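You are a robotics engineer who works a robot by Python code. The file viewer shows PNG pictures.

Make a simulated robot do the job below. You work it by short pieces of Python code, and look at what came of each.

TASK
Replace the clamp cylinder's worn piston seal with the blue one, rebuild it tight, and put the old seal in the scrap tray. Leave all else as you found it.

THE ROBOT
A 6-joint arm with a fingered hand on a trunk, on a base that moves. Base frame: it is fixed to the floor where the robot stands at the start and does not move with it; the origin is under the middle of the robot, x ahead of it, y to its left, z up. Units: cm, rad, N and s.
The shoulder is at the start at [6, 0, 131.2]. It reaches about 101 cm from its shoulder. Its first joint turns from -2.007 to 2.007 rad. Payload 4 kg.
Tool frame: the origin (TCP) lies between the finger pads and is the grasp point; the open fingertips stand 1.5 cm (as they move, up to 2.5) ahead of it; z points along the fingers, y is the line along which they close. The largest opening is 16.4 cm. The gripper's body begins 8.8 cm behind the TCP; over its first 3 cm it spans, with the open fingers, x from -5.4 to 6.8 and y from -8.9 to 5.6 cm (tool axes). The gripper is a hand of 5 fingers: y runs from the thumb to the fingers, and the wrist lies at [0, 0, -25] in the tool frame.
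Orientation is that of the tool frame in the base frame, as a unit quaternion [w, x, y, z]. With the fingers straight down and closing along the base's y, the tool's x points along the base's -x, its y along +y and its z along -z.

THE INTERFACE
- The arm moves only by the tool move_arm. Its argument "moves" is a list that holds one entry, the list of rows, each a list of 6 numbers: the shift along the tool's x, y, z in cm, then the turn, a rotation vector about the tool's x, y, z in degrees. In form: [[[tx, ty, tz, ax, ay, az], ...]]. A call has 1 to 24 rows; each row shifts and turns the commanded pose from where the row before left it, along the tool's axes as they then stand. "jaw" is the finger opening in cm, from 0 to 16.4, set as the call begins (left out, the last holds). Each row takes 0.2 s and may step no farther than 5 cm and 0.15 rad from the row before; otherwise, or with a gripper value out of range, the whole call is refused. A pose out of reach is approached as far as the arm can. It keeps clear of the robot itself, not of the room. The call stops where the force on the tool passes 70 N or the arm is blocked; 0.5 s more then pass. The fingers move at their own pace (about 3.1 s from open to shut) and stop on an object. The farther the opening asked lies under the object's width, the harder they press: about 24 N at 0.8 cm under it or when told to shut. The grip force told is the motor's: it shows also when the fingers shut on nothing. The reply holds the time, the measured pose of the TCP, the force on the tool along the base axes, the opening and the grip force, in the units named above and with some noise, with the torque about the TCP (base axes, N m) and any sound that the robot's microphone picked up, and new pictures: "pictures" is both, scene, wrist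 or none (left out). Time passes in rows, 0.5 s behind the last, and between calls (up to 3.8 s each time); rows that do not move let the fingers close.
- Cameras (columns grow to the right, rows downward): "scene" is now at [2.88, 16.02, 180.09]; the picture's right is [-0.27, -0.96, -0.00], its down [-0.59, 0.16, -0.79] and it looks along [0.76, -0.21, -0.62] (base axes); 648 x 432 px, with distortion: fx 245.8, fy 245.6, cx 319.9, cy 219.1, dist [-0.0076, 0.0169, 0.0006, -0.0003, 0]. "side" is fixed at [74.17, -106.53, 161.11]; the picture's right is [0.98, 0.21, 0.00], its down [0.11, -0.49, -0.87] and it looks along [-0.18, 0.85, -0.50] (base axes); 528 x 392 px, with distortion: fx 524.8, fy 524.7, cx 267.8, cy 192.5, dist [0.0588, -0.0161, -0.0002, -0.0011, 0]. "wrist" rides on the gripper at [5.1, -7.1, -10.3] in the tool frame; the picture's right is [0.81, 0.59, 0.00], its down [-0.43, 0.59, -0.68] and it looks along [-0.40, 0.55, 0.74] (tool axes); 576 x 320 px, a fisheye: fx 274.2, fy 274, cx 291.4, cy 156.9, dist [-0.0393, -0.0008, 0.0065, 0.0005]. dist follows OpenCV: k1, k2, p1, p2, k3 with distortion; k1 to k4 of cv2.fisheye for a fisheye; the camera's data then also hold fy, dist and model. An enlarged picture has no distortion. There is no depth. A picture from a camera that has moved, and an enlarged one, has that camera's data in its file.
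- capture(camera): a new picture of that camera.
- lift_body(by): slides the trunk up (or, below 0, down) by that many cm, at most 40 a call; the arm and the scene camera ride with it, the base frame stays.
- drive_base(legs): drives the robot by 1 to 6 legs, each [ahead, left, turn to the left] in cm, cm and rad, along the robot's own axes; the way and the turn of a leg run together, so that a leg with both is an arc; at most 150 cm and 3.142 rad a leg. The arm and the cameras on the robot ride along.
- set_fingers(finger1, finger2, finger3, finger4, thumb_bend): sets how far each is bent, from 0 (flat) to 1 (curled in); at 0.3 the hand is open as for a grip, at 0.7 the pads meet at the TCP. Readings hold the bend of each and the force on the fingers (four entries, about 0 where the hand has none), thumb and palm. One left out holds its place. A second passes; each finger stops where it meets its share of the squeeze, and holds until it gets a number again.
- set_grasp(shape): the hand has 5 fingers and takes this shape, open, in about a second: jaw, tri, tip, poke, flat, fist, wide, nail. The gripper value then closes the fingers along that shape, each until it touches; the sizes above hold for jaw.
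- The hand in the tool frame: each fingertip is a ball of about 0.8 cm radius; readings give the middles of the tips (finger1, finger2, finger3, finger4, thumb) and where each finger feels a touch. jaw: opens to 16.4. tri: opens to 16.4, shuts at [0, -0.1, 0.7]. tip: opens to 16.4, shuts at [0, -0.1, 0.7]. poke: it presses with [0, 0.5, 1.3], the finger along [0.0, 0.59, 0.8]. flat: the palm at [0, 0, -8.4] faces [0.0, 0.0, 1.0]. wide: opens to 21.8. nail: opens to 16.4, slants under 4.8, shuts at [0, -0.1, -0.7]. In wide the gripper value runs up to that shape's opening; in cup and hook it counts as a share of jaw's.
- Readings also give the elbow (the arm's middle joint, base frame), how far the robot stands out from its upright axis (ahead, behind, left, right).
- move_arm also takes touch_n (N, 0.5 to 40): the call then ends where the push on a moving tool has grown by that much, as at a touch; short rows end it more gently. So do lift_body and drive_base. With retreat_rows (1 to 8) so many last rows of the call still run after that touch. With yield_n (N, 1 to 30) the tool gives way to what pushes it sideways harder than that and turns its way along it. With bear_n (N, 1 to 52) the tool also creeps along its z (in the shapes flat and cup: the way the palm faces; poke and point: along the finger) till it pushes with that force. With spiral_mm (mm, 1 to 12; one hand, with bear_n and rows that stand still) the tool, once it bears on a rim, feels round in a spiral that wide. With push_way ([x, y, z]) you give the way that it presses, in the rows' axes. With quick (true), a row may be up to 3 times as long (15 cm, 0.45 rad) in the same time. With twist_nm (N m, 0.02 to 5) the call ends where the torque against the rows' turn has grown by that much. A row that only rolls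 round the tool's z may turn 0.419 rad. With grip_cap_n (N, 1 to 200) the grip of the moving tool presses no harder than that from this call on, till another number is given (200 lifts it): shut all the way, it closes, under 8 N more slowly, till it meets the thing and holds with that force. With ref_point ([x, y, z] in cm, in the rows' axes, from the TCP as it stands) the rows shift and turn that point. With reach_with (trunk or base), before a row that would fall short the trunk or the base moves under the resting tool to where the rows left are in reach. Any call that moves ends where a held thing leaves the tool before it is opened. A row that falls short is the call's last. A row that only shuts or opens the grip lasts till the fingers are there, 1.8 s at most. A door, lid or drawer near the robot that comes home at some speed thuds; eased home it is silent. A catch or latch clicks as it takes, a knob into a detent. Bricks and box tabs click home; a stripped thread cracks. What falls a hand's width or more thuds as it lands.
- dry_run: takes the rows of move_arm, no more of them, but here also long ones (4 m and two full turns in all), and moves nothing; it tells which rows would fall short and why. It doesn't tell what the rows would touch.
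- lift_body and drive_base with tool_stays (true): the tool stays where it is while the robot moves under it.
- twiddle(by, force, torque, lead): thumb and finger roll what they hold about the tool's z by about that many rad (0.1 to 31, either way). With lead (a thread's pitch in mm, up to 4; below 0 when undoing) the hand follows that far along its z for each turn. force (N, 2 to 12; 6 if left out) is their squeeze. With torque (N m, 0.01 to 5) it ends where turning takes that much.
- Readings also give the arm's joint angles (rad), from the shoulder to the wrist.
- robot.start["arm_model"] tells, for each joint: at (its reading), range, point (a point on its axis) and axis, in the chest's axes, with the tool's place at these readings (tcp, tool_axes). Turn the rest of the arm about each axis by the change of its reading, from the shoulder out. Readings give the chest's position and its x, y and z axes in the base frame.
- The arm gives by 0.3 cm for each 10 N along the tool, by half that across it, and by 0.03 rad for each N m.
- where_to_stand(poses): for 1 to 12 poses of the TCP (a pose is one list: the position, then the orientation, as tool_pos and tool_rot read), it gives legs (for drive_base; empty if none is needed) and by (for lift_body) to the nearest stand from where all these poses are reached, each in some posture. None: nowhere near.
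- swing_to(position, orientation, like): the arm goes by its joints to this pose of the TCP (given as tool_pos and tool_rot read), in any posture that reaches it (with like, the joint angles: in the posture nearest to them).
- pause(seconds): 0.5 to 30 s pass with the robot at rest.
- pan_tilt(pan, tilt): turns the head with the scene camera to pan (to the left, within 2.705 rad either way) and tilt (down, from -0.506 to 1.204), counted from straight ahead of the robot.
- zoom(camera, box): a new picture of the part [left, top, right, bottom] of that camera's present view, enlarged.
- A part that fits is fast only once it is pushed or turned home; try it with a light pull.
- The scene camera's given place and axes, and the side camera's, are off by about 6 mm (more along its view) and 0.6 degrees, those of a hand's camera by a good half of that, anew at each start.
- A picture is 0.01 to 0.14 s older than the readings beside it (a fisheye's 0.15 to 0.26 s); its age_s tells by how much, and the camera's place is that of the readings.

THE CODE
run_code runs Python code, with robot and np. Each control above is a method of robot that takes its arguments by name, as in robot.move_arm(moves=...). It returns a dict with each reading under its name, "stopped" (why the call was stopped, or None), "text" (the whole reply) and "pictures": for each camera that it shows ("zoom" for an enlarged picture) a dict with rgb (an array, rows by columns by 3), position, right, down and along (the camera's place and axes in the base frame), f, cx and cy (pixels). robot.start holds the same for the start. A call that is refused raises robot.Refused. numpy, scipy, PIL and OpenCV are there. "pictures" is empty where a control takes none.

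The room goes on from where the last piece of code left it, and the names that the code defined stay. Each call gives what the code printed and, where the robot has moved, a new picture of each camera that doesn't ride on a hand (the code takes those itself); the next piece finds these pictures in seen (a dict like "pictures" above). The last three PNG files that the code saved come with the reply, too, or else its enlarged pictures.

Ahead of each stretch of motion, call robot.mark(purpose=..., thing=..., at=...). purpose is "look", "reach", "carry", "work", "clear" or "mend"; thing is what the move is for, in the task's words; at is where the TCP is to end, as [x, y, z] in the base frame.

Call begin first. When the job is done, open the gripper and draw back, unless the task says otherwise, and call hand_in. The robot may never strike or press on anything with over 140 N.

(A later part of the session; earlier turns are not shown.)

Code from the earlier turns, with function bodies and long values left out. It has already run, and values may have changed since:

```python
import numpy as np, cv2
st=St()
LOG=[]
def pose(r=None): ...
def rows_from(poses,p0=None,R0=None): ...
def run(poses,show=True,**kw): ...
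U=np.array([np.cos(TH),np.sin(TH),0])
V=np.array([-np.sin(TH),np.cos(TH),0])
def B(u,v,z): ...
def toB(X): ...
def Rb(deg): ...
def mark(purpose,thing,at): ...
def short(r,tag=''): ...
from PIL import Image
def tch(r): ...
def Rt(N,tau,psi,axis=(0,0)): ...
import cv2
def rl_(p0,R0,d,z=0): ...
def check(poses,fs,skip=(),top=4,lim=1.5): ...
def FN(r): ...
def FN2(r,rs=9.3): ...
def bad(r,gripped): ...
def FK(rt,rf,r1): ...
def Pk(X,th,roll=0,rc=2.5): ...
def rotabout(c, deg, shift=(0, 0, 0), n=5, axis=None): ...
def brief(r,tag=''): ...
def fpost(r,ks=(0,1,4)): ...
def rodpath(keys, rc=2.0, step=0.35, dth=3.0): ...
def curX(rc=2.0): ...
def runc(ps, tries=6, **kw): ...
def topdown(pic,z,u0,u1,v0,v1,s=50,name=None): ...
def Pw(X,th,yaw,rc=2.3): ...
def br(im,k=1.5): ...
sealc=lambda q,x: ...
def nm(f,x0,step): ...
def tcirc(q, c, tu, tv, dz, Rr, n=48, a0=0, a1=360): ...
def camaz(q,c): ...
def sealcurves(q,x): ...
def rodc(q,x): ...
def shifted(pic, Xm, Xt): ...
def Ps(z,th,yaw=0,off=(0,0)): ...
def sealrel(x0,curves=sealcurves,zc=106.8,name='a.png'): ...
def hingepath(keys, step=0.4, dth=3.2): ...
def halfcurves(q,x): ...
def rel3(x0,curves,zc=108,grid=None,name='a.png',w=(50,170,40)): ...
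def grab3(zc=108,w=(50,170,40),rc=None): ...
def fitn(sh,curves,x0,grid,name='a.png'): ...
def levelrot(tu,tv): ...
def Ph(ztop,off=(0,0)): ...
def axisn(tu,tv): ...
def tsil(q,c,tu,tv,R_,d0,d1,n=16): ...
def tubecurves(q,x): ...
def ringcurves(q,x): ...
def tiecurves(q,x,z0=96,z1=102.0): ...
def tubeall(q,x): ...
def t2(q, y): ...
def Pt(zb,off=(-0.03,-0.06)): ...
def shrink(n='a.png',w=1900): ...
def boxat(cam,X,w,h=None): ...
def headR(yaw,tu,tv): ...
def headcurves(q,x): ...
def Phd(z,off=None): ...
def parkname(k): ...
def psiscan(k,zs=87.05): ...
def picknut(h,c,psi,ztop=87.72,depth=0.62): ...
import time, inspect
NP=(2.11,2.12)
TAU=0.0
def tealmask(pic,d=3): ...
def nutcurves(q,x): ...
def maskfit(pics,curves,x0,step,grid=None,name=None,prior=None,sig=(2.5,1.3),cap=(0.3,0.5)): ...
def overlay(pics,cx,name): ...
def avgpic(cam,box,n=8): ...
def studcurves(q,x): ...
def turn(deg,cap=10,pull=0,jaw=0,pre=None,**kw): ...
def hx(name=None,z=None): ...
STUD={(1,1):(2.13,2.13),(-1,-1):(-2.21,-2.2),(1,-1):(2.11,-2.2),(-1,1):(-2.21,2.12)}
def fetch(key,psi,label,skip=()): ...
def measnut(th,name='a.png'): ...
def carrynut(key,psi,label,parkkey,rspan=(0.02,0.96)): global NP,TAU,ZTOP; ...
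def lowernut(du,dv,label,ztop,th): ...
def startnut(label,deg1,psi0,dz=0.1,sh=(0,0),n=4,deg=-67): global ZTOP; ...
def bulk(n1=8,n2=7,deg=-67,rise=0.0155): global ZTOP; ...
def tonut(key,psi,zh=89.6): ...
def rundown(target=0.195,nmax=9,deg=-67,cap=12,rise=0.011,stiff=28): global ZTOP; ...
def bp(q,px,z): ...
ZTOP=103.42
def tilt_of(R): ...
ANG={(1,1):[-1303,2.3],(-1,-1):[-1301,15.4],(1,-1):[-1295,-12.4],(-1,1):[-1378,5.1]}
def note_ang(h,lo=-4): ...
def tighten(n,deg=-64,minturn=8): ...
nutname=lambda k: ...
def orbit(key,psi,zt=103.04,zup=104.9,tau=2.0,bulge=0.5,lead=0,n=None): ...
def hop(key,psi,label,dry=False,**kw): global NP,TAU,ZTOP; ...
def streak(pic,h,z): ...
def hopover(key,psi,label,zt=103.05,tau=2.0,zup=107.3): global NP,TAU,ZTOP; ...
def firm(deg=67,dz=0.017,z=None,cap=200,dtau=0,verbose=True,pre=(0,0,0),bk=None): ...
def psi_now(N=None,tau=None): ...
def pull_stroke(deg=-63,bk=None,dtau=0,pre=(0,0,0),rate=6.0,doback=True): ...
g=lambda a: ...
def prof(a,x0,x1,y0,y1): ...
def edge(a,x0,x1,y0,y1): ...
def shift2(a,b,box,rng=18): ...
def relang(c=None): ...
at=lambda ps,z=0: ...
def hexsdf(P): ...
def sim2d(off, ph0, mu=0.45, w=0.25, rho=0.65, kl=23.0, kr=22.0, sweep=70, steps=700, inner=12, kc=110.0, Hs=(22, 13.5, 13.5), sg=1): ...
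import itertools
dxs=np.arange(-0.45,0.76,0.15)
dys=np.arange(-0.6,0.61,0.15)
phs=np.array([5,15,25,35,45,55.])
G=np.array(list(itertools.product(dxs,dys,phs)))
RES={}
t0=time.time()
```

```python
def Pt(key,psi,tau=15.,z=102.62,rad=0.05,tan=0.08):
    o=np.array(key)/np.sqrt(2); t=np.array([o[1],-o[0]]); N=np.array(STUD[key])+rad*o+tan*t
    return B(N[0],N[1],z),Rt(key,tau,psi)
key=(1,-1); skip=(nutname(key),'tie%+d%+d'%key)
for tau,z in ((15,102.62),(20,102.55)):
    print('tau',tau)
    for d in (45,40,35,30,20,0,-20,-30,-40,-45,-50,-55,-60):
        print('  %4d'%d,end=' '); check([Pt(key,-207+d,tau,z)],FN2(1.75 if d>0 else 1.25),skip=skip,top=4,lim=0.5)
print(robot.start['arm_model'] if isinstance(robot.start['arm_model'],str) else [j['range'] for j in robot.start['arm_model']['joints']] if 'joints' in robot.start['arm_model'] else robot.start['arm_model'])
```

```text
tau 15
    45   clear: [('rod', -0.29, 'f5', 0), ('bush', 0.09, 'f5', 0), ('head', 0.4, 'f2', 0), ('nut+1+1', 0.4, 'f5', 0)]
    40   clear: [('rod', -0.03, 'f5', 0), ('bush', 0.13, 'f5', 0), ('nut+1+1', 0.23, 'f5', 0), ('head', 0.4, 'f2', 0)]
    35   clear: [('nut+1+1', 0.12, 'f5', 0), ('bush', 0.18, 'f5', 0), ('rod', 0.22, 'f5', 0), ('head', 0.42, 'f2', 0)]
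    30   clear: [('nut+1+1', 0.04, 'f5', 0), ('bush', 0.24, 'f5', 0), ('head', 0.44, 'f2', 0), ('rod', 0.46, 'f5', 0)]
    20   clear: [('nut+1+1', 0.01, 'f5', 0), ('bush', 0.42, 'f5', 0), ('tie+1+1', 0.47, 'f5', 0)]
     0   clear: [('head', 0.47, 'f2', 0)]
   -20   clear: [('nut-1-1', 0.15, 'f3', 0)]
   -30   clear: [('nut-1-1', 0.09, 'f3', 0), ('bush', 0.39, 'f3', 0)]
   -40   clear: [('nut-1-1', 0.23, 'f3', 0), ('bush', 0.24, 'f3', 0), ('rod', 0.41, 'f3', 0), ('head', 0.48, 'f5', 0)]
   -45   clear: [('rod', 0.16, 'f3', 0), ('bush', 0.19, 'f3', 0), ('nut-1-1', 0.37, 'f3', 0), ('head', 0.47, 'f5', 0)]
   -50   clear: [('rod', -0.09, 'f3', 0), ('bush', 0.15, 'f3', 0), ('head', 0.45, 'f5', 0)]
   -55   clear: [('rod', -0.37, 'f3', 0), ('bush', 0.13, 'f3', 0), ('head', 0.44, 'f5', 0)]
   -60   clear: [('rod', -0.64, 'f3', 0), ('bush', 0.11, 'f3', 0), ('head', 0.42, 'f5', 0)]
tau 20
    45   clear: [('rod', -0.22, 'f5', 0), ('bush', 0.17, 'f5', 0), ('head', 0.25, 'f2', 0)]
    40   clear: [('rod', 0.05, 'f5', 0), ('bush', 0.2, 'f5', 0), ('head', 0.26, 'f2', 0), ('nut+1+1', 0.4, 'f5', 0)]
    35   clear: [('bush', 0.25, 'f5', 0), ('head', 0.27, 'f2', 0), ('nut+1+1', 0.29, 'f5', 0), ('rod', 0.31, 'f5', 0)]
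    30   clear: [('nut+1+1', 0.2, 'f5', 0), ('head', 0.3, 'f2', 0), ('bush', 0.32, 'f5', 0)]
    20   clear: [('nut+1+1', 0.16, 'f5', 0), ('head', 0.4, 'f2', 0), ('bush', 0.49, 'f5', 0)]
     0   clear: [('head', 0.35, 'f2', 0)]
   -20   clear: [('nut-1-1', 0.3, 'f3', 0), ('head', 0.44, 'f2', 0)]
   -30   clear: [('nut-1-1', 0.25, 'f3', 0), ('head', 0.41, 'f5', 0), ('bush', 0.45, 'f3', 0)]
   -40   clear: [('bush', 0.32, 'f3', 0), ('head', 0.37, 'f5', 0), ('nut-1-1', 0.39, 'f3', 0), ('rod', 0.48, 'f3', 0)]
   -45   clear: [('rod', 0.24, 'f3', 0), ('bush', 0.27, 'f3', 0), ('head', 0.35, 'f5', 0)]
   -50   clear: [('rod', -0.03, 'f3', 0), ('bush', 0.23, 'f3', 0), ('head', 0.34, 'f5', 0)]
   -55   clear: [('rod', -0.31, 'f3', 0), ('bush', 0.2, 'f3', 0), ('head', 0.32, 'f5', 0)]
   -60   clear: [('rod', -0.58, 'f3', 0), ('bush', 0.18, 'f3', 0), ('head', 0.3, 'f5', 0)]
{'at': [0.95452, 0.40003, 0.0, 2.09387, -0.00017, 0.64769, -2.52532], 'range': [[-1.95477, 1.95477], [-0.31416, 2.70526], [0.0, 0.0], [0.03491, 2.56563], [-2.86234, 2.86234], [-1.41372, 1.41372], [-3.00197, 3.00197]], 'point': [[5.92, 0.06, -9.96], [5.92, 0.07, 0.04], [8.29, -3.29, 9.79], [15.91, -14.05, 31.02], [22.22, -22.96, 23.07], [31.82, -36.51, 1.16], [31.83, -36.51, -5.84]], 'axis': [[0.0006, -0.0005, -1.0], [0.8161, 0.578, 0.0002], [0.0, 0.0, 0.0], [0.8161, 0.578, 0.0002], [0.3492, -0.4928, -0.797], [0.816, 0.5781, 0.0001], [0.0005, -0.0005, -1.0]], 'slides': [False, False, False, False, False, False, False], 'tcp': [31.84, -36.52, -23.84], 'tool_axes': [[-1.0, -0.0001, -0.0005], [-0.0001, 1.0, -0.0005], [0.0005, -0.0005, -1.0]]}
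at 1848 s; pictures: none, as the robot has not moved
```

```python
def psi_of(R,key,tau,near_):
    M=Rt(key,tau,near_).T@R; return near_-np.degrees(np.arctan2(M[1,0],M[0,0]))
st.psi=-265.0
def hopto(key,psi,tau,z,label,rad=0.05,tan=0.08,zup=107.3,dry=False,same=False,lead=0):
    global NP,TAU,ZTOP
    k0=tuple(int(x) for x in np.sign(NP)); p0=st.cp.copy(); R0=st.cR.copy(); b0=toB(p0); p1,R1=Pt(key,psi,tau,z,rad,tan); b1=toB(p1)
    ps0=psi_of(R0,k0,TAU,st.psi); tv0=np.array(k0)/np.sqrt(2)*TAU; tv1=np.array(key)/np.sqrt(2)*tau
    def Rs(s):
        tv=tv0+(tv1-tv0)*s; m=np.linalg.norm(tv); return Rt(tv if m>1e-6 else key,m,ps0+(psi-ps0)*s+lead*np.sin(np.pi*s))
    pre=[(p0+[0,0,0.15],R0),(p0+[0,0,0.8],R0),(B(b0[0],b0[1],104.8),R0)]+([] if same else [(B(b0[0],b0[1],106.4),R0)])
    for n in range(4,45):
        k=np.arange(n)+0.5; w=np.minimum(1,np.minimum(k,n-k)/1.2); f=np.cumsum(w)/w.sum(); mid=[]
        for j,s in enumerate(f):
            if same:
                a0,a1=np.arctan2(b0[1],b0[0]),np.arctan2(b1[1],b1[0]); a1=a0+(a1-a0+np.pi)%(2*np.pi)-np.pi; a=a0+(a1-a0)*s; rr=np.hypot(*b0[:2])*(1-s)+np.hypot(*b1[:2])*s+0.5*np.sin(np.pi*s); xy=rr*np.array([np.cos(a),np.sin(a)]); zz=105.0
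            else: xy=b0[:2]+(b1[:2]-b0[:2])*s; zz=zup+0.5*np.sin(np.pi*s)
            mid.append((B(xy[0],xy[1],zz),Rs(s)))
        ps=pre+mid+([] if same else [(B(b1[0],b1[1],106.0),R1),(B(b1[0],b1[1],104.6),R1)])+[(p1+[0,0,dz],R1) for dz in (0.9,0.3,0)]
        if max(np.linalg.norm(x[3:]) for x in rows_from(ps))<8.5: break
    skip=[s for k in (k0,key) for s in (nutname(k),'tie%+d%+d'%k)]
    d=check(ps[2:-2],FN(1.8),skip=skip,top=3,lim=3); d2=check(ps[2:-3],FN(1.8),top=3,lim=3); print(len(ps))
    if dry or min(d,d2)<0.1: print('not run'); return ps
    mark('reach',label,p1); r=run(ps,jaw=1.9,show=False); short(r,'at'); tch(r)
    NP=STUD[key]; TAU=tau; ZTOP=103.41; st.psi=psi; st.ok=not bad(r,False)
    h=hx(); note_ang(h,-30); return r
ANG[(-1,1)]=[-1373,10.0]
ps=hopto((1,-1),-190,16,102.63,'nut 3',dry=True)
t=robot.dry_run(moves=[rows_from(ps[2::2]+[ps[-1],rl_(*ps[-1],-35),rl_(*ps[-1],-72)])])['text']; print(t[:300])
if t.startswith('every row'): r=hopto((1,-1),-190,16,102.63,'nut 3'); Image.fromarray(st.c['rgb']).save('a.png')
```

```text
clear: [('rod', 0.72, 'f5', 0), ('nut+1+1', 0.89, 'f5', 15), ('bush', 1.16, 'f5', 15)]
  clear: [('rod', 0.72, 'f5', 0), ('nut+1-1', 1.09, 'f2', 14), ('nut-1+1', 1.49, 'f3', 0)]
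20
not run
every row is in reach
fingertips at the last pose, as now bent (base frame): [[70.9, -18.9, 99.6], [65.2, -12.9, 103.4], [64.7, -11.7, 103.6], [65.6, -2.2, 103.6], [66.9, -11.4, 103.0]]
  clear: [('rod', 0.72, 'f5', 0), ('nut+1+1', 0.89, 'f5', 15), ('bush', 1.16, 'f5', 15)]
  clear: [('rod', 0.72, 'f5', 0), ('nut+1-1', 1.09, 'f2', 14), ('nut-1+1', 1.49, 'f3', 0)]
20
at t=1852.6 B=[  2.03  -2.33 102.4 ] F=[0.8, -0.1, 0.4] Mz=0.0 w=1.86 g=0.0 ff=[0.1, 0.0, 0.1] 
   nut [ 2.323 -2.349  0.023  0.26   0.311] tcp [  2.23  -2.23 102.45] psi -190.0
   turned -0 -> -1343
at 1853 s; pictures: scene, side, a.png
```

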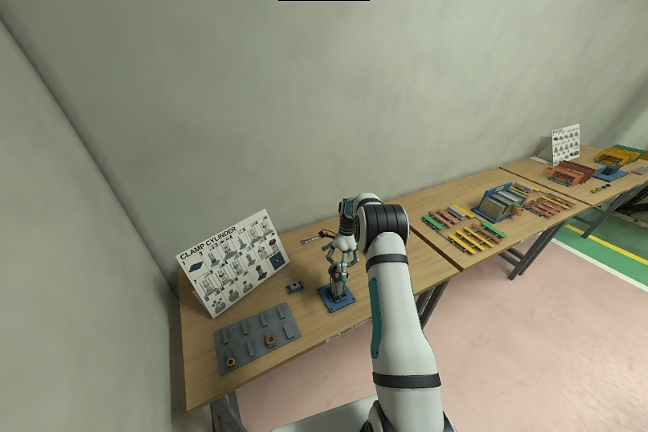

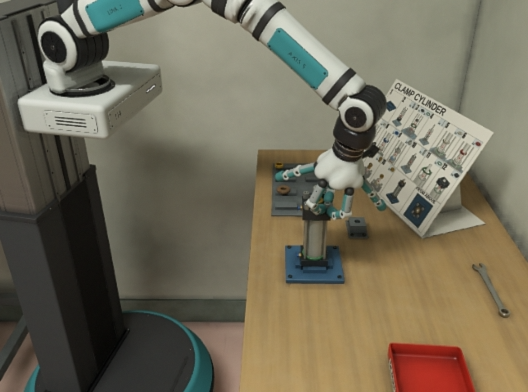

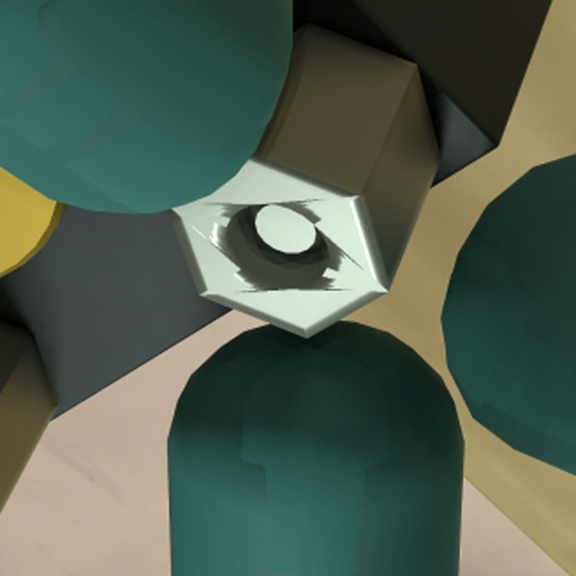

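```python
def strong(psi_end,pre=(0,0,0),step=5.0,lead=6,verbose=True,servo=0.008,minM=0.1):
    key=tuple(int(x) for x in np.sign(NP)); ps0=st.psi; A=(ps0-ANG[key][1])%60
    if A<15: A+=60
    al=ps0-A; p=st.cp.copy()+pre[0]*U+pre[1]*V+np.array([0,0,pre[2]]); R0=st.cR.copy(); at=lambda ps:rl_(p,R0,ps-ps0)
    a=al+lead; rows=[ps0-x for x in (0.5,1,1.5,2)]+list(np.linspace(ps0-2,a,int(np.ceil((ps0-2-a)/21))+1)[1:])
    r=run([at(x) for x in rows],jaw=0,grip_cap_n=200,show=False); x=a; short(r,'wound A=%.0f'%A); tch(r); low=0; st.psi=x
    while x>psi_end+0.5:
        f=np.array(r['force']); ff=r['finger forces']
        if r['stopped'] or np.hypot(f[0],f[1])>5.5 or abs(f[2])>9 or max(ff[:5])>33 or low>=2: print('   end'); break
        p=p+servo*np.array([f[0],f[1],0]); x1=max(x-step,psi_end); r=run([at((x+x1)/2),at(x1)],show=False); x=x1; st.psi=x
        short(r,'%.0f (%+.0f)'%(x,al-x))
        if verbose: tch(r)
        low=low+1 if (r['moment'][2]<minM and al-x>8) else 0
    return r
def unwind(psi_to,op=1.9,dz=0):
    p,R0=st.cp.copy()+[0,0,dz],st.cR.copy(); D=psi_to-st.psi; n=int(np.ceil(abs(D-1.5)/22))
    r=run([rl_(p,R0,0.5*(k+1)) for k in range(3)]+[rl_(p,R0,1.5+(D-1.5)*(k+1)/n) for k in range(n)],jaw=op,show=False); st.psi=psi_to; short(r,'open'); tch(r)
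    h=hx(); return note_ang(h,-10)
mark('work','nut 3: tighten',st.cp)
r=strong(-259,pre=(0,0,0.08))
```

```text
wound A=50 t=1854.3 B=[  1.95  -2.28 102.56] F=[0.3, 1.0, 0.2] Mz=0.08 w=0.88 g=24.0 ff=[11.4, 13.3, 19.9] 
      |2: F11.4 r1.18 l-0.21 z-0.77 (in0.61 lat0.35 dn0.70) |3: F13.3 r1.15 l-0.29 z-0.74 (in0.54 lat0.28 dn0.35) |5: F19.9 r1.25 l0.00 z-0.74 (in0.41 lat-0.25 dn0.46)
-239 (-1) t=1855.5 B=[  2.01  -2.33 102.53] F=[0.3, -1.2, -0.3] Mz=0.1 w=0.84 g=24.1 ff=[10.5, 15.2, 20.3] 
      |2: F10.5 r1.07 l-0.05 z-0.84 (in0.56 lat0.14 dn0.80) |3: F15.2 r1.23 l-0.34 z-0.72 (in0.61 lat0.47 dn0.53) |5: F20.3 r1.25 l0.00 z-0.74 (in0.44 lat-0.29 dn0.61)
-244 (+4) t=1856.2 B=[  2.04  -2.32 102.54] F=[-0.6, -2.4, 0.0] Mz=0.1 w=0.83 g=24.0 ff=[10.3, 16.5, 20.0] 
      |2: F10.3 r1.11 l0.05 z-0.80 (in0.68 lat0.11 dn0.62) |3: F16.5 r1.23 l-0.34 z-0.72 (in0.56 lat0.47 dn0.56) |5: F20.0 r1.25 l0.00 z-0.74 (in0.45 lat-0.30 dn0.48)
-249 (+9) t=1857.1 B=[  2.02  -2.32 102.55] F=[0.9, -2.2, 0.2] Mz=0.12 w=0.83 g=23.8 ff=[9.3, 16.9, 21.7] 
      |2: F9.3 r1.11 l0.05 z-0.80 (in0.56 lat0.15 dn0.57) |3: F16.9 r1.23 l-0.34 z-0.72 (in0.52 lat0.46 dn0.49) |5: F21.7 r1.25 l0.00 z-0.74 (in0.49 lat-0.25 dn0.69)
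-254 (+14) t=1858.0 B=[  2.01  -2.33 102.55] F=[-0.7, -0.6, -0.2] Mz=0.15 w=0.82 g=24.4 ff=[8.1, 19.2, 22.5] 
      |2: F8.1 r1.11 l0.05 z-0.80 (in0.54 lat0.23 dn0.56) |3: F19.2 r1.23 l-0.34 z-0.72 (in0.51 lat0.43 dn0.63) |5: F22.5 r1.25 l0.00 z-0.74 (in0.39 lat-0.19 dn0.58)
-259 (+19) t=1858.7 B=[  2.02  -2.35 102.54] F=[-2.2, -1.4, 2.4] Mz=0.13 w=0.84 g=23.6 ff=[7.6, 20.7, 23.4] 
      |2: F7.6 r1.11 l0.05 z-0.80 (in0.52 lat0.26 dn0.51) |3: F20.7 r1.23 l-0.34 z-0.72 (in0.38 lat0.41 dn0.52) |5: F23.4 r1.25 l0.00 z-0.74 (in0.47 lat-0.24 dn0.57)
at 1859 s; pictures: scene, side
```

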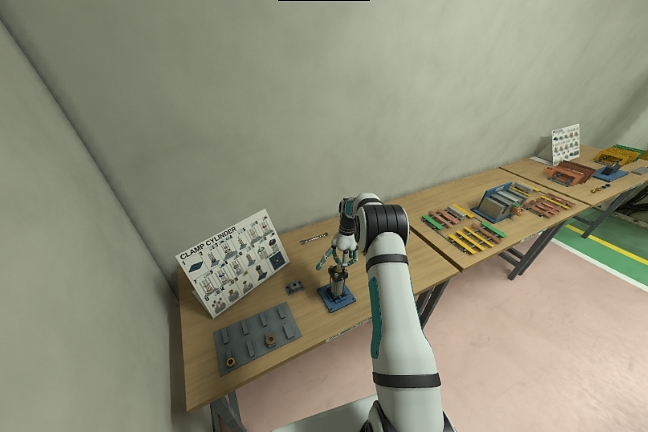

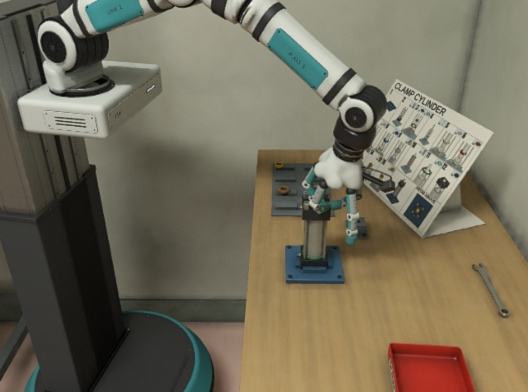

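```python
d=unwind(-178); Image.fromarray(np.hstack([cv2.resize(st.c['rgb'],(486,486)),st.tv])).save('a.png')
```

```text
open t=1860.6 B=[  2.14  -2.25 102.46] F=[-0.1, -0.2, -0.6] Mz=-0.02 w=1.9 g=0.0 ff=[0.0, 0.0, 0.0] 
   nut [  2.026  -2.179 -17.78    0.205   0.448] tcp [  2.04  -2.29 102.53] psi -178.0
   turned 18 -> -1360
at 1861 s; pictures: scene, side, a.png
```

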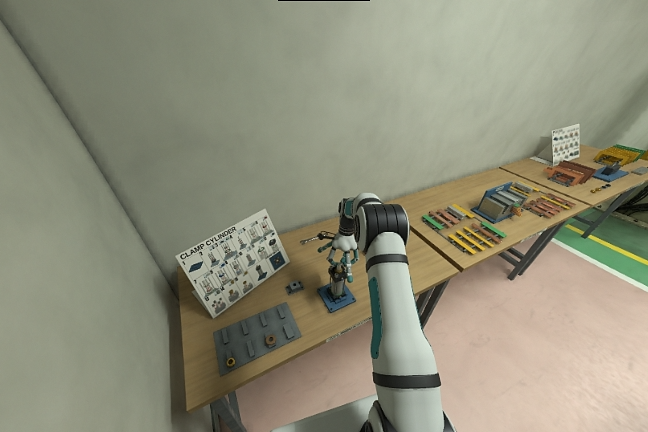

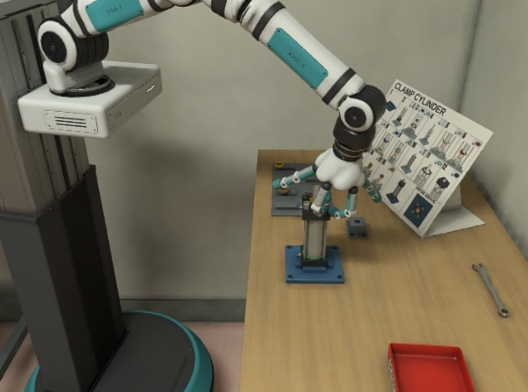

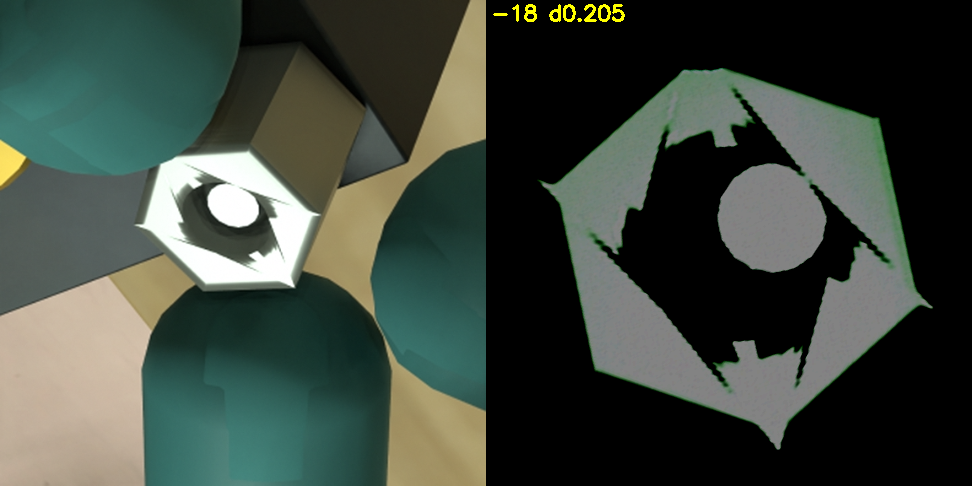

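```python
r=run([rl_(st.cp,st.cR,6)],show=False); st.psi=-172; short(r,'pre'); tch(r)
if not bad(r,False): r=strong(-259,step=7,lead=0,minM=0.08)
```

```text
pre t=1861.2 B=[  2.12  -2.3  102.47] F=[-0.7, 0.6, -0.5] Mz=0.03 w=1.9 g=0.0 ff=[0.1, 0.1, 0.3] 
      |5: F0.3 r1.76 l-0.04 z-0.71 (in0.68 lat-0.02 dn0.06)
wound A=26 t=1862.9 B=[  2.21  -2.26 102.62] F=[-0.6, -1.7, 0.2] Mz=0.09 w=1.14 g=21.8 ff=[9.2, 8.7, 11.9] 
      |2: F9.2 r1.12 l-0.24 z-0.68 (in0.46 lat0.23 dn0.65) |3: F8.7 r1.06 l-0.20 z-0.71 (in0.47 lat0.28 dn0.57) |5: F11.9 r1.53 l0.01 z-0.92 (in0.58 lat-0.00 dn0.16)
-205 (+7) t=1863.7 B=[  2.24  -2.29 102.61] F=[-0.6, -2.0, -0.7] Mz=0.13 w=1.09 g=24.1 ff=[12.7, 14.2, 18.8] 
      |2: F12.7 r0.98 l-0.23 z-0.75 (in0.46 lat0.16 dn0.74) |3: F14.2 r1.06 l-0.20 z-0.71 (in0.57 lat0.35 dn0.60) |5: F18.8 r1.53 l0.01 z-0.92 (in0.51 lat0.03 dn0.04)
-212 (+14) t=1864.4 B=[  2.26  -2.29 102.64] F=[0.4, -2.2, 0.2] Mz=0.13 w=1.09 g=23.5 ff=[12.3, 15.0, 18.7] 
      |2: F12.3 r0.99 l-0.10 z-0.81 (in0.50 lat0.09 dn0.67) |3: F15.0 r1.06 l-0.20 z-0.71 (in0.46 lat0.25 dn0.51) |5: F18.7 r1.53 l0.01 z-0.92 (in0.53 lat-0.13 dn0.19)
-219 (+21) t=1865.2 B=[  2.16  -2.35 102.6 ] F=[1.7, -1.8, -0.3] Mz=0.09 w=1.02 g=24.0 ff=[11.2, 16.2, 19.2] 
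      |2: F11.2 r0.92 l-0.08 z-0.81 (in0.51 lat0.00 dn0.49) |3: F16.2 r1.06 l-0.20 z-0.71 (in0.42 lat0.23 dn0.39) |5: F19.2 r1.52 l-0.02 z-0.78 (in0.54 lat-0.06 dn0.47)
-226 (+28) t=1866.0 B=[  2.14  -2.36 102.6 ] F=[2.4, -1.5, 0.0] Mz=0.05 w=0.99 g=23.7 ff=[10.9, 17.7, 19.8] 
      |2: F10.9 r0.89 l-0.09 z-0.93 (in0.49 lat0.08 dn0.70) |3: F17.7 r1.06 l-0.20 z-0.71 (in0.42 lat0.32 dn0.21) |5: F19.8 r1.52 l-0.02 z-0.78 (in0.57 lat-0.17 dn0.66)
-233 (+35) t=1866.9 B=[  2.16  -2.5  102.76] F=[-0.8, -2.2, 1.6] Mz=0.07 w=1.0 g=24.2 ff=[0.0, 22.2, 20.7] 
      |3: F22.2 r1.06 l-0.20 z-0.71 (in0.46 lat0.25 dn0.24) |5: F20.7 r1.52 l-0.02 z-0.78 (in0.53 lat-0.28 dn0.65)
   end
at 1867 s; pictures: scene, side
```

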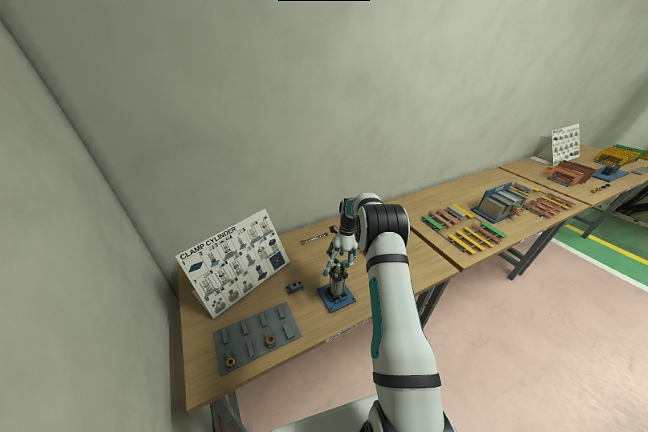

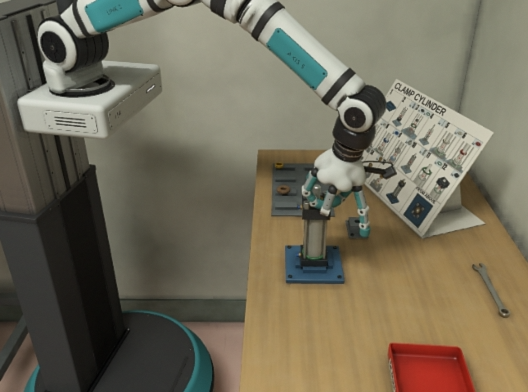

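```python
def unwind(psi_to,op=1.9,to=None):
    p0,R0=st.cp.copy(),st.cR.copy(); p=p0 if to is None else B(*to); D=psi_to-st.psi; n=int(np.ceil(abs(D-1.5)/22))
    r=run([rl_(p0+(p-p0)*k/2,R0,0.5*(k+1)) for k in range(3)]+[rl_(p,R0,1.5+(D-1.5)*(k+1)/n) for k in range(n)],jaw=op,show=False); st.psi=psi_to; short(r,'open'); tch(r)
    h=hx(); return note_ang(h,-10)
print(toB(st.cp))
d=unwind(-176,to=(2.08,-2.12,102.72)); Image.fromarray(np.hstack([cv2.resize(st.c['rgb'],(486,486)),st.tv])).save('a.png')
```

```text
[  2.093  -2.412 102.71 ]
open t=1868.6 B=[  2.08  -2.04 102.51] F=[-0.8, -0.4, 0.1] Mz=0.05 w=1.76 g=0.1 ff=[0.0, 0.0, 0.0] 
   nut [  2.178  -2.18  -19.237   0.205   0.477] tcp [  2.13  -2.12 102.59] psi -176.0
   turned 1 -> -1362
at 1869 s; pictures: scene, side, a.png
```

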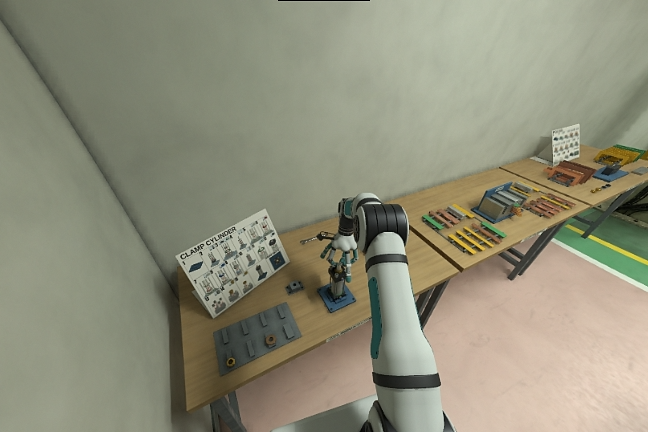

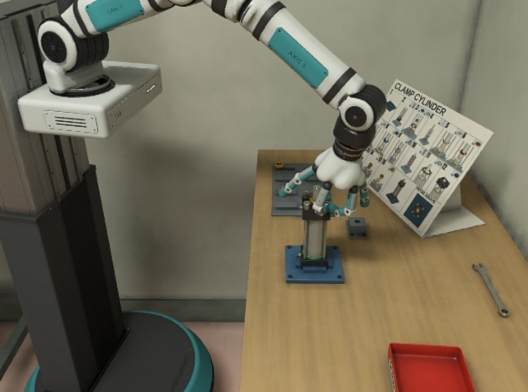

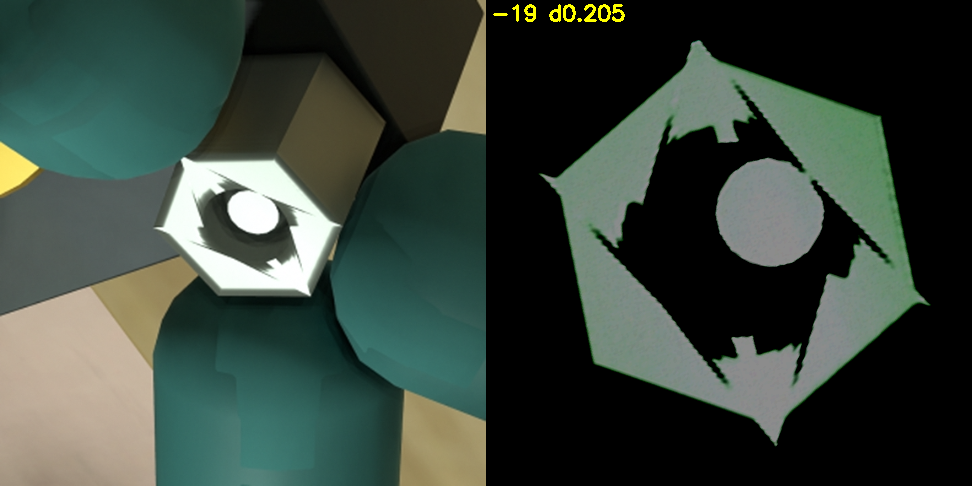

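```python
fpost(st.r,(1,2,4))
r=strong(-259,step=6,lead=0,minM=0.1)
```

```text
|2 b0.73 r1.37 l-0.05 z-0.88 F0.0 |3 b0.72 r1.63 l-0.15 z-0.72 F0.0 |5 b0.6 r1.71 l-0.07 z-0.66 F0.0
wound A=23 t=1870.3 B=[  2.11  -2.1  102.48] F=[2.3, -1.7, -0.2] Mz=0.09 w=0.96 g=23.9 ff=[12.3, 8.4, 14.2] 
      |2: F12.3 r1.20 l-0.30 z-0.76 (in0.38 lat0.42 dn0.74) |3: F8.4 r1.17 l-0.18 z-0.75 (in0.44 lat0.15 dn0.31) |5: F14.2 r1.32 l0.01 z-0.80 (in0.53 lat-0.00 dn-0.01)
-205 (+6) t=1871.3 B=[  2.12  -2.16 102.61] F=[1.4, -1.0, 1.0] Mz=0.15 w=0.95 g=24.2 ff=[13.6, 12.6, 18.3] 
      |2: F13.6 r1.37 l-0.32 z-0.80 (in0.66 lat0.26 dn0.77) |3: F12.6 r1.33 l-0.15 z-0.84 (in0.55 lat0.06 dn0.52) |5: F18.3 r1.20 l0.00 z-0.69 (in0.56 lat-0.02 dn-0.19)
-211 (+12) t=1872.0 B=[  2.08  -2.14 102.64] F=[2.2, -1.1, -0.2] Mz=0.13 w=0.93 g=24.4 ff=[13.6, 12.3, 18.3] 
      |2: F13.6 r1.32 l-0.05 z-0.83 (in0.55 lat0.06 dn0.79) |3: F12.3 r1.22 l-0.27 z-0.81 (in0.43 lat0.34 dn0.32) |5: F18.3 r1.20 l0.00 z-0.69 (in0.50 lat0.08 dn-0.10)
-217 (+18) t=1872.9 B=[  2.11  -2.19 102.61] F=[1.5, -1.5, 0.4] Mz=0.14 w=0.93 g=23.9 ff=[13.1, 13.2, 19.1] 
      |2: F13.1 r1.09 l-0.11 z-0.81 (in0.44 lat0.14 dn0.69) |3: F13.2 r1.22 l-0.27 z-0.81 (in0.43 lat0.28 dn0.20) |5: F19.1 r1.20 l0.00 z-0.69 (in0.48 lat0.16 dn0.04)
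-223 (+24) t=1873.6 B=[  2.12  -2.17 102.62] F=[2.1, -2.8, -1.0] Mz=0.15 w=0.93 g=23.4 ff=[13.9, 15.0, 20.9] 
      |2: F13.9 r1.30 l0.02 z-0.79 (in0.64 lat0.07 dn0.74) |3: F15.0 r1.22 l-0.27 z-0.81 (in0.40 lat0.24 dn0.14) |5: F20.9 r1.20 l0.00 z-0.69 (in0.49 lat0.07 dn0.07)
-229 (+30) t=1874.5 B=[  2.07  -2.28 102.51] F=[0.4, -1.0, 0.2] Mz=0.22 w=0.94 g=24.0 ff=[13.3, 16.7, 21.2] 
      |2: F13.3 r1.19 l0.03 z-0.84 (in0.51 lat0.00 dn0.66) |3: F16.7 r1.26 l-0.04 z-0.78 (in0.31 lat0.17 dn0.11) |5: F21.2 r1.20 l0.00 z-0.69 (in0.58 lat0.04 dn0.11)
-235 (+36) t=1875.4 B=[  2.06  -2.28 102.53] F=[-0.5, -1.4, -0.8] Mz=0.21 w=0.95 g=23.8 ff=[12.4, 17.4, 22.1] 
      |2: F12.4 r1.19 l0.03 z-0.84 (in0.49 lat0.06 dn0.67) |3: F17.4 r1.26 l-0.04 z-0.78 (in0.40 lat0.03 dn0.06) |5: F22.1 r1.20 l0.00 z-0.69 (in0.50 lat0.19 dn0.30)
-241 (+42) t=1876.3 B=[  2.09  -2.28 102.72] F=[-1.5, -0.9, 1.4] Mz=0.13 w=0.96 g=23.9 ff=[12.7, 14.9, 18.7] 
      |2: F12.7 r1.19 l0.03 z-0.84 (in0.62 lat-0.04 dn0.62) |3: F14.9 r1.27 l0.60 z-0.92 (in0.61 lat-0.36 dn0.37) |5: F18.7 r1.34 l0.04 z-0.66 (in0.51 lat0.20 dn0.39)
-247 (+48) t=1877.0 B=[  2.18  -2.18 102.69] F=[-1.0, 0.9, 3.1] Mz=0.11 w=0.96 g=24.5 ff=[13.7, 15.9, 18.0] 
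      |2: F13.7 r1.19 l0.03 z-0.84 (in0.52 lat-0.13 dn0.48) |3: F15.9 r1.27 l0.51 z-0.85 (in0.52 lat-0.23 dn0.40) |5: F18.0 r1.34 l0.04 z-0.66 (in0.57 lat0.09 dn0.52)
-253 (+54) t=1877.6 B=[  2.21  -2.14 102.73] F=[-3.1, 2.1, 5.6] Mz=0.1 w=0.97 g=24.0 ff=[14.7, 17.1, 18.5] 
      |2: F14.7 r1.19 l0.03 z-0.84 (in0.47 lat-0.22 dn0.48) |3: F17.1 r1.18 l0.25 z-0.93 (in0.44 lat0.00 dn0.39) |5: F18.5 r1.34 l0.04 z-0.66 (in0.47 lat0.16 dn0.50)
-259 (+60) t=1878.4 B=[  2.08  -2.06 102.96] F=[-2.4, 1.9, 5.5] Mz=0.2 w=0.96 g=23.9 ff=[13.9, 22.8, 19.7] 
      |2: F13.9 r1.29 l0.07 z-0.68 (in0.55 lat-0.21 dn0.30) |3: F22.8 r1.20 l0.00 z-0.85 (in0.40 lat0.08 dn0.30) |5: F19.7 r1.34 l0.04 z-0.66 (in0.58 lat0.19 dn0.55)
at 1878 s; pictures: scene, side
```

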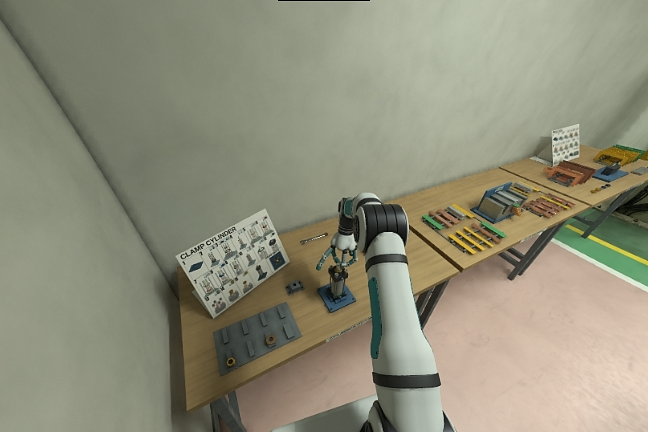

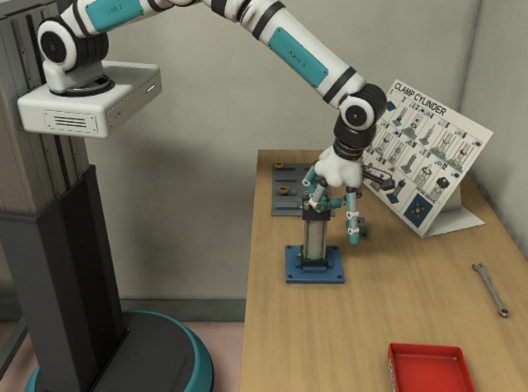

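```python
def unwind(psi_to,op=1.9,to=None,rel=8):
    p0,R0=st.cp.copy(),st.cR.copy(); p=p0 if to is None else B(*to); D=psi_to-st.psi; n=int(np.ceil(abs(D-rel)/22))
    r=run([rl_(p0+(p-p0)*k/2,R0,rel*(k+1)/3) for k in range(3)]+[rl_(p,R0,rel+(D-rel)*(k+1)/n) for k in range(n)],jaw=op,show=False); st.psi=psi_to; short(r,'open'); tch(r)
    h=hx(); d=note_ang(h,-10); Image.fromarray(np.hstack([cv2.resize(st.c['rgb'],(486,486)),st.tv])).save('a.png'); return d
print(toB(st.cp))
d=unwind(-176,to=(2.1,-2.17,102.72),rel=5)
```

```text
[  2.097  -2.192 102.72 ]
open t=1881.1 B=[  2.12  -2.14 102.62] F=[0.5, 0.1, 0.4] Mz=0.0 w=2.0 g=0.2 ff=[0.0, 0.1, 0.1] 
   nut [ 2.19  -2.172 11.666  0.2    0.457] tcp [  2.25  -2.14 102.59] psi -176.0
   turned 29 -> -1391
at 1881 s; pictures: scene, side, a.png
```

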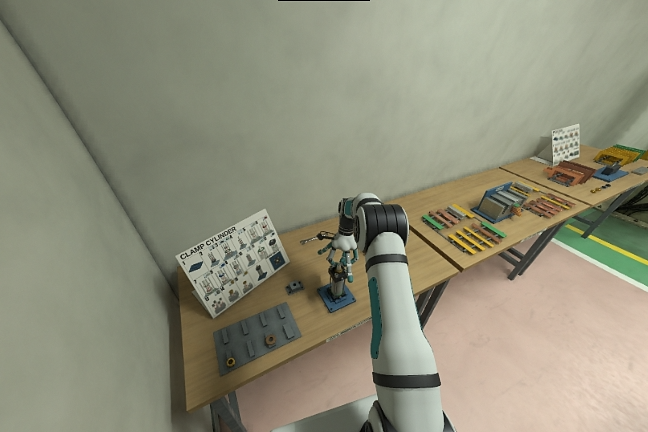

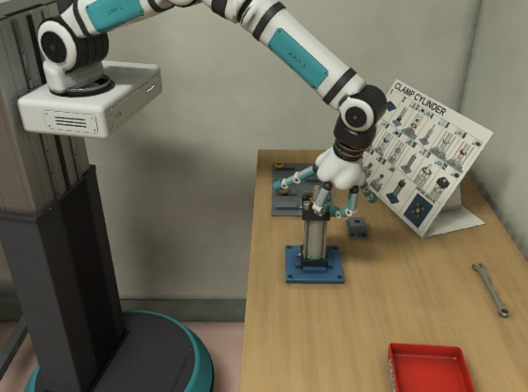

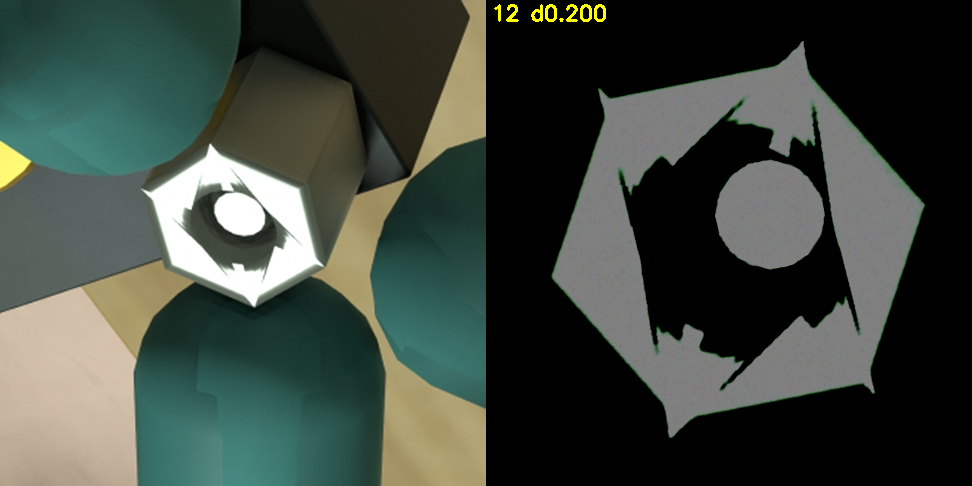

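```python
r=strong(-256,step=5,lead=2,minM=0.14)
d=unwind(-200,to=(2.1,-2.17,102.72),rel=5)
```

```text
wound A=52 t=1883.0 B=[  2.16  -2.28 102.74] F=[2.4, -2.2, 0.0] Mz=0.11 w=0.91 g=23.8 ff=[11.5, 13.9, 18.4] 
      |2: F11.5 r1.10 l-0.32 z-0.77 (in0.41 lat0.41 dn0.71) |3: F13.9 r1.17 l-0.39 z-0.67 (in0.40 lat0.47 dn0.58) |5: F18.4 r1.24 l0.04 z-0.71 (in0.56 lat-0.33 dn0.35)
-231 (+3) t=1883.9 B=[  2.2   -2.3  102.74] F=[2.0, -3.8, 0.1] Mz=0.15 w=0.88 g=23.3 ff=[12.4, 16.0, 19.2] 
      |2: F12.4 r1.10 l-0.32 z-0.77 (in0.57 lat0.48 dn0.65) |3: F16.0 r1.19 l-0.31 z-0.77 (in0.33 lat0.33 dn0.67) |5: F19.2 r1.24 l0.04 z-0.71 (in0.57 lat-0.23 dn0.20)
-236 (+8) t=1884.8 B=[  2.11  -2.35 102.68] F=[2.5, -2.3, 2.4] Mz=0.11 w=0.89 g=23.8 ff=[11.1, 17.8, 22.2] 
      |2: F11.1 r0.94 l0.12 z-1.00 (in0.48 lat0.16 dn0.80) |3: F17.8 r1.19 l-0.31 z-0.77 (in0.41 lat0.44 dn0.70) |5: F22.2 r1.31 l-0.02 z-0.81 (in0.63 lat-0.25 dn0.48)
-241 (+13) t=1885.7 B=[  2.09  -2.35 102.69] F=[2.4, -2.0, 1.6] Mz=0.14 w=0.86 g=24.1 ff=[9.9, 19.1, 23.6] 
      |2: F9.9 r0.98 l0.13 z-0.87 (in0.45 lat0.12 dn0.67) |3: F19.1 r1.19 l-0.31 z-0.77 (in0.37 lat0.41 dn0.61) |5: F23.6 r1.31 l-0.02 z-0.81 (in0.63 lat-0.02 dn0.65)
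-246 (+18) t=1886.6 B=[  2.1   -2.37 102.68] F=[-0.7, -2.1, 1.5] Mz=0.2 w=0.86 g=24.0 ff=[8.4, 20.6, 23.2] 
      |2: F8.4 r0.98 l0.13 z-0.87 (in0.47 lat0.18 dn0.67) |3: F20.6 r1.31 l-0.24 z-0.74 (in0.50 lat0.37 dn0.60) |5: F23.2 r1.22 l0.04 z-0.80 (in0.45 lat-0.09 dn0.59)
-251 (+23) t=1887.6 B=[  2.07  -2.37 102.69] F=[1.2, -2.5, -0.9] Mz=0.22 w=0.86 g=23.6 ff=[6.6, 21.8, 24.3] 
      |2: F6.6 r0.98 l0.13 z-0.87 (in0.51 lat0.22 dn0.71) |3: F21.8 r1.31 l-0.24 z-0.74 (in0.56 lat0.40 dn0.65) |5: F24.3 r1.22 l0.04 z-0.80 (in0.61 lat-0.11 dn0.56)
-256 (+28) t=1888.5 B=[  2.06  -2.37 102.71] F=[-0.8, -2.3, -0.2] Mz=0.24 w=0.86 g=23.7 ff=[7.0, 21.1, 24.0] 
      |2: F7.0 r0.98 l0.13 z-0.87 (in0.51 lat0.14 dn0.59) |3: F21.1 r1.31 l-0.24 z-0.74 (in0.44 lat0.36 dn0.57) |5: F24.0 r1.25 l-0.04 z-0.86 (in0.47 lat-0.00 dn0.83)
open t=1890.2 B=[  2.21  -2.16 102.74] F=[0.4, 0.3, 0.7] Mz=-0.02 w=1.99 g=0.0 ff=[0.1, 0.0, 0.0] 
   nut [  2.152  -2.179 -12.695   0.2     0.511] tcp [  2.08  -2.19 102.54] psi -200.0
   turned 24 -> -1415
at 1890 s; pictures: scene, side, a.png
```

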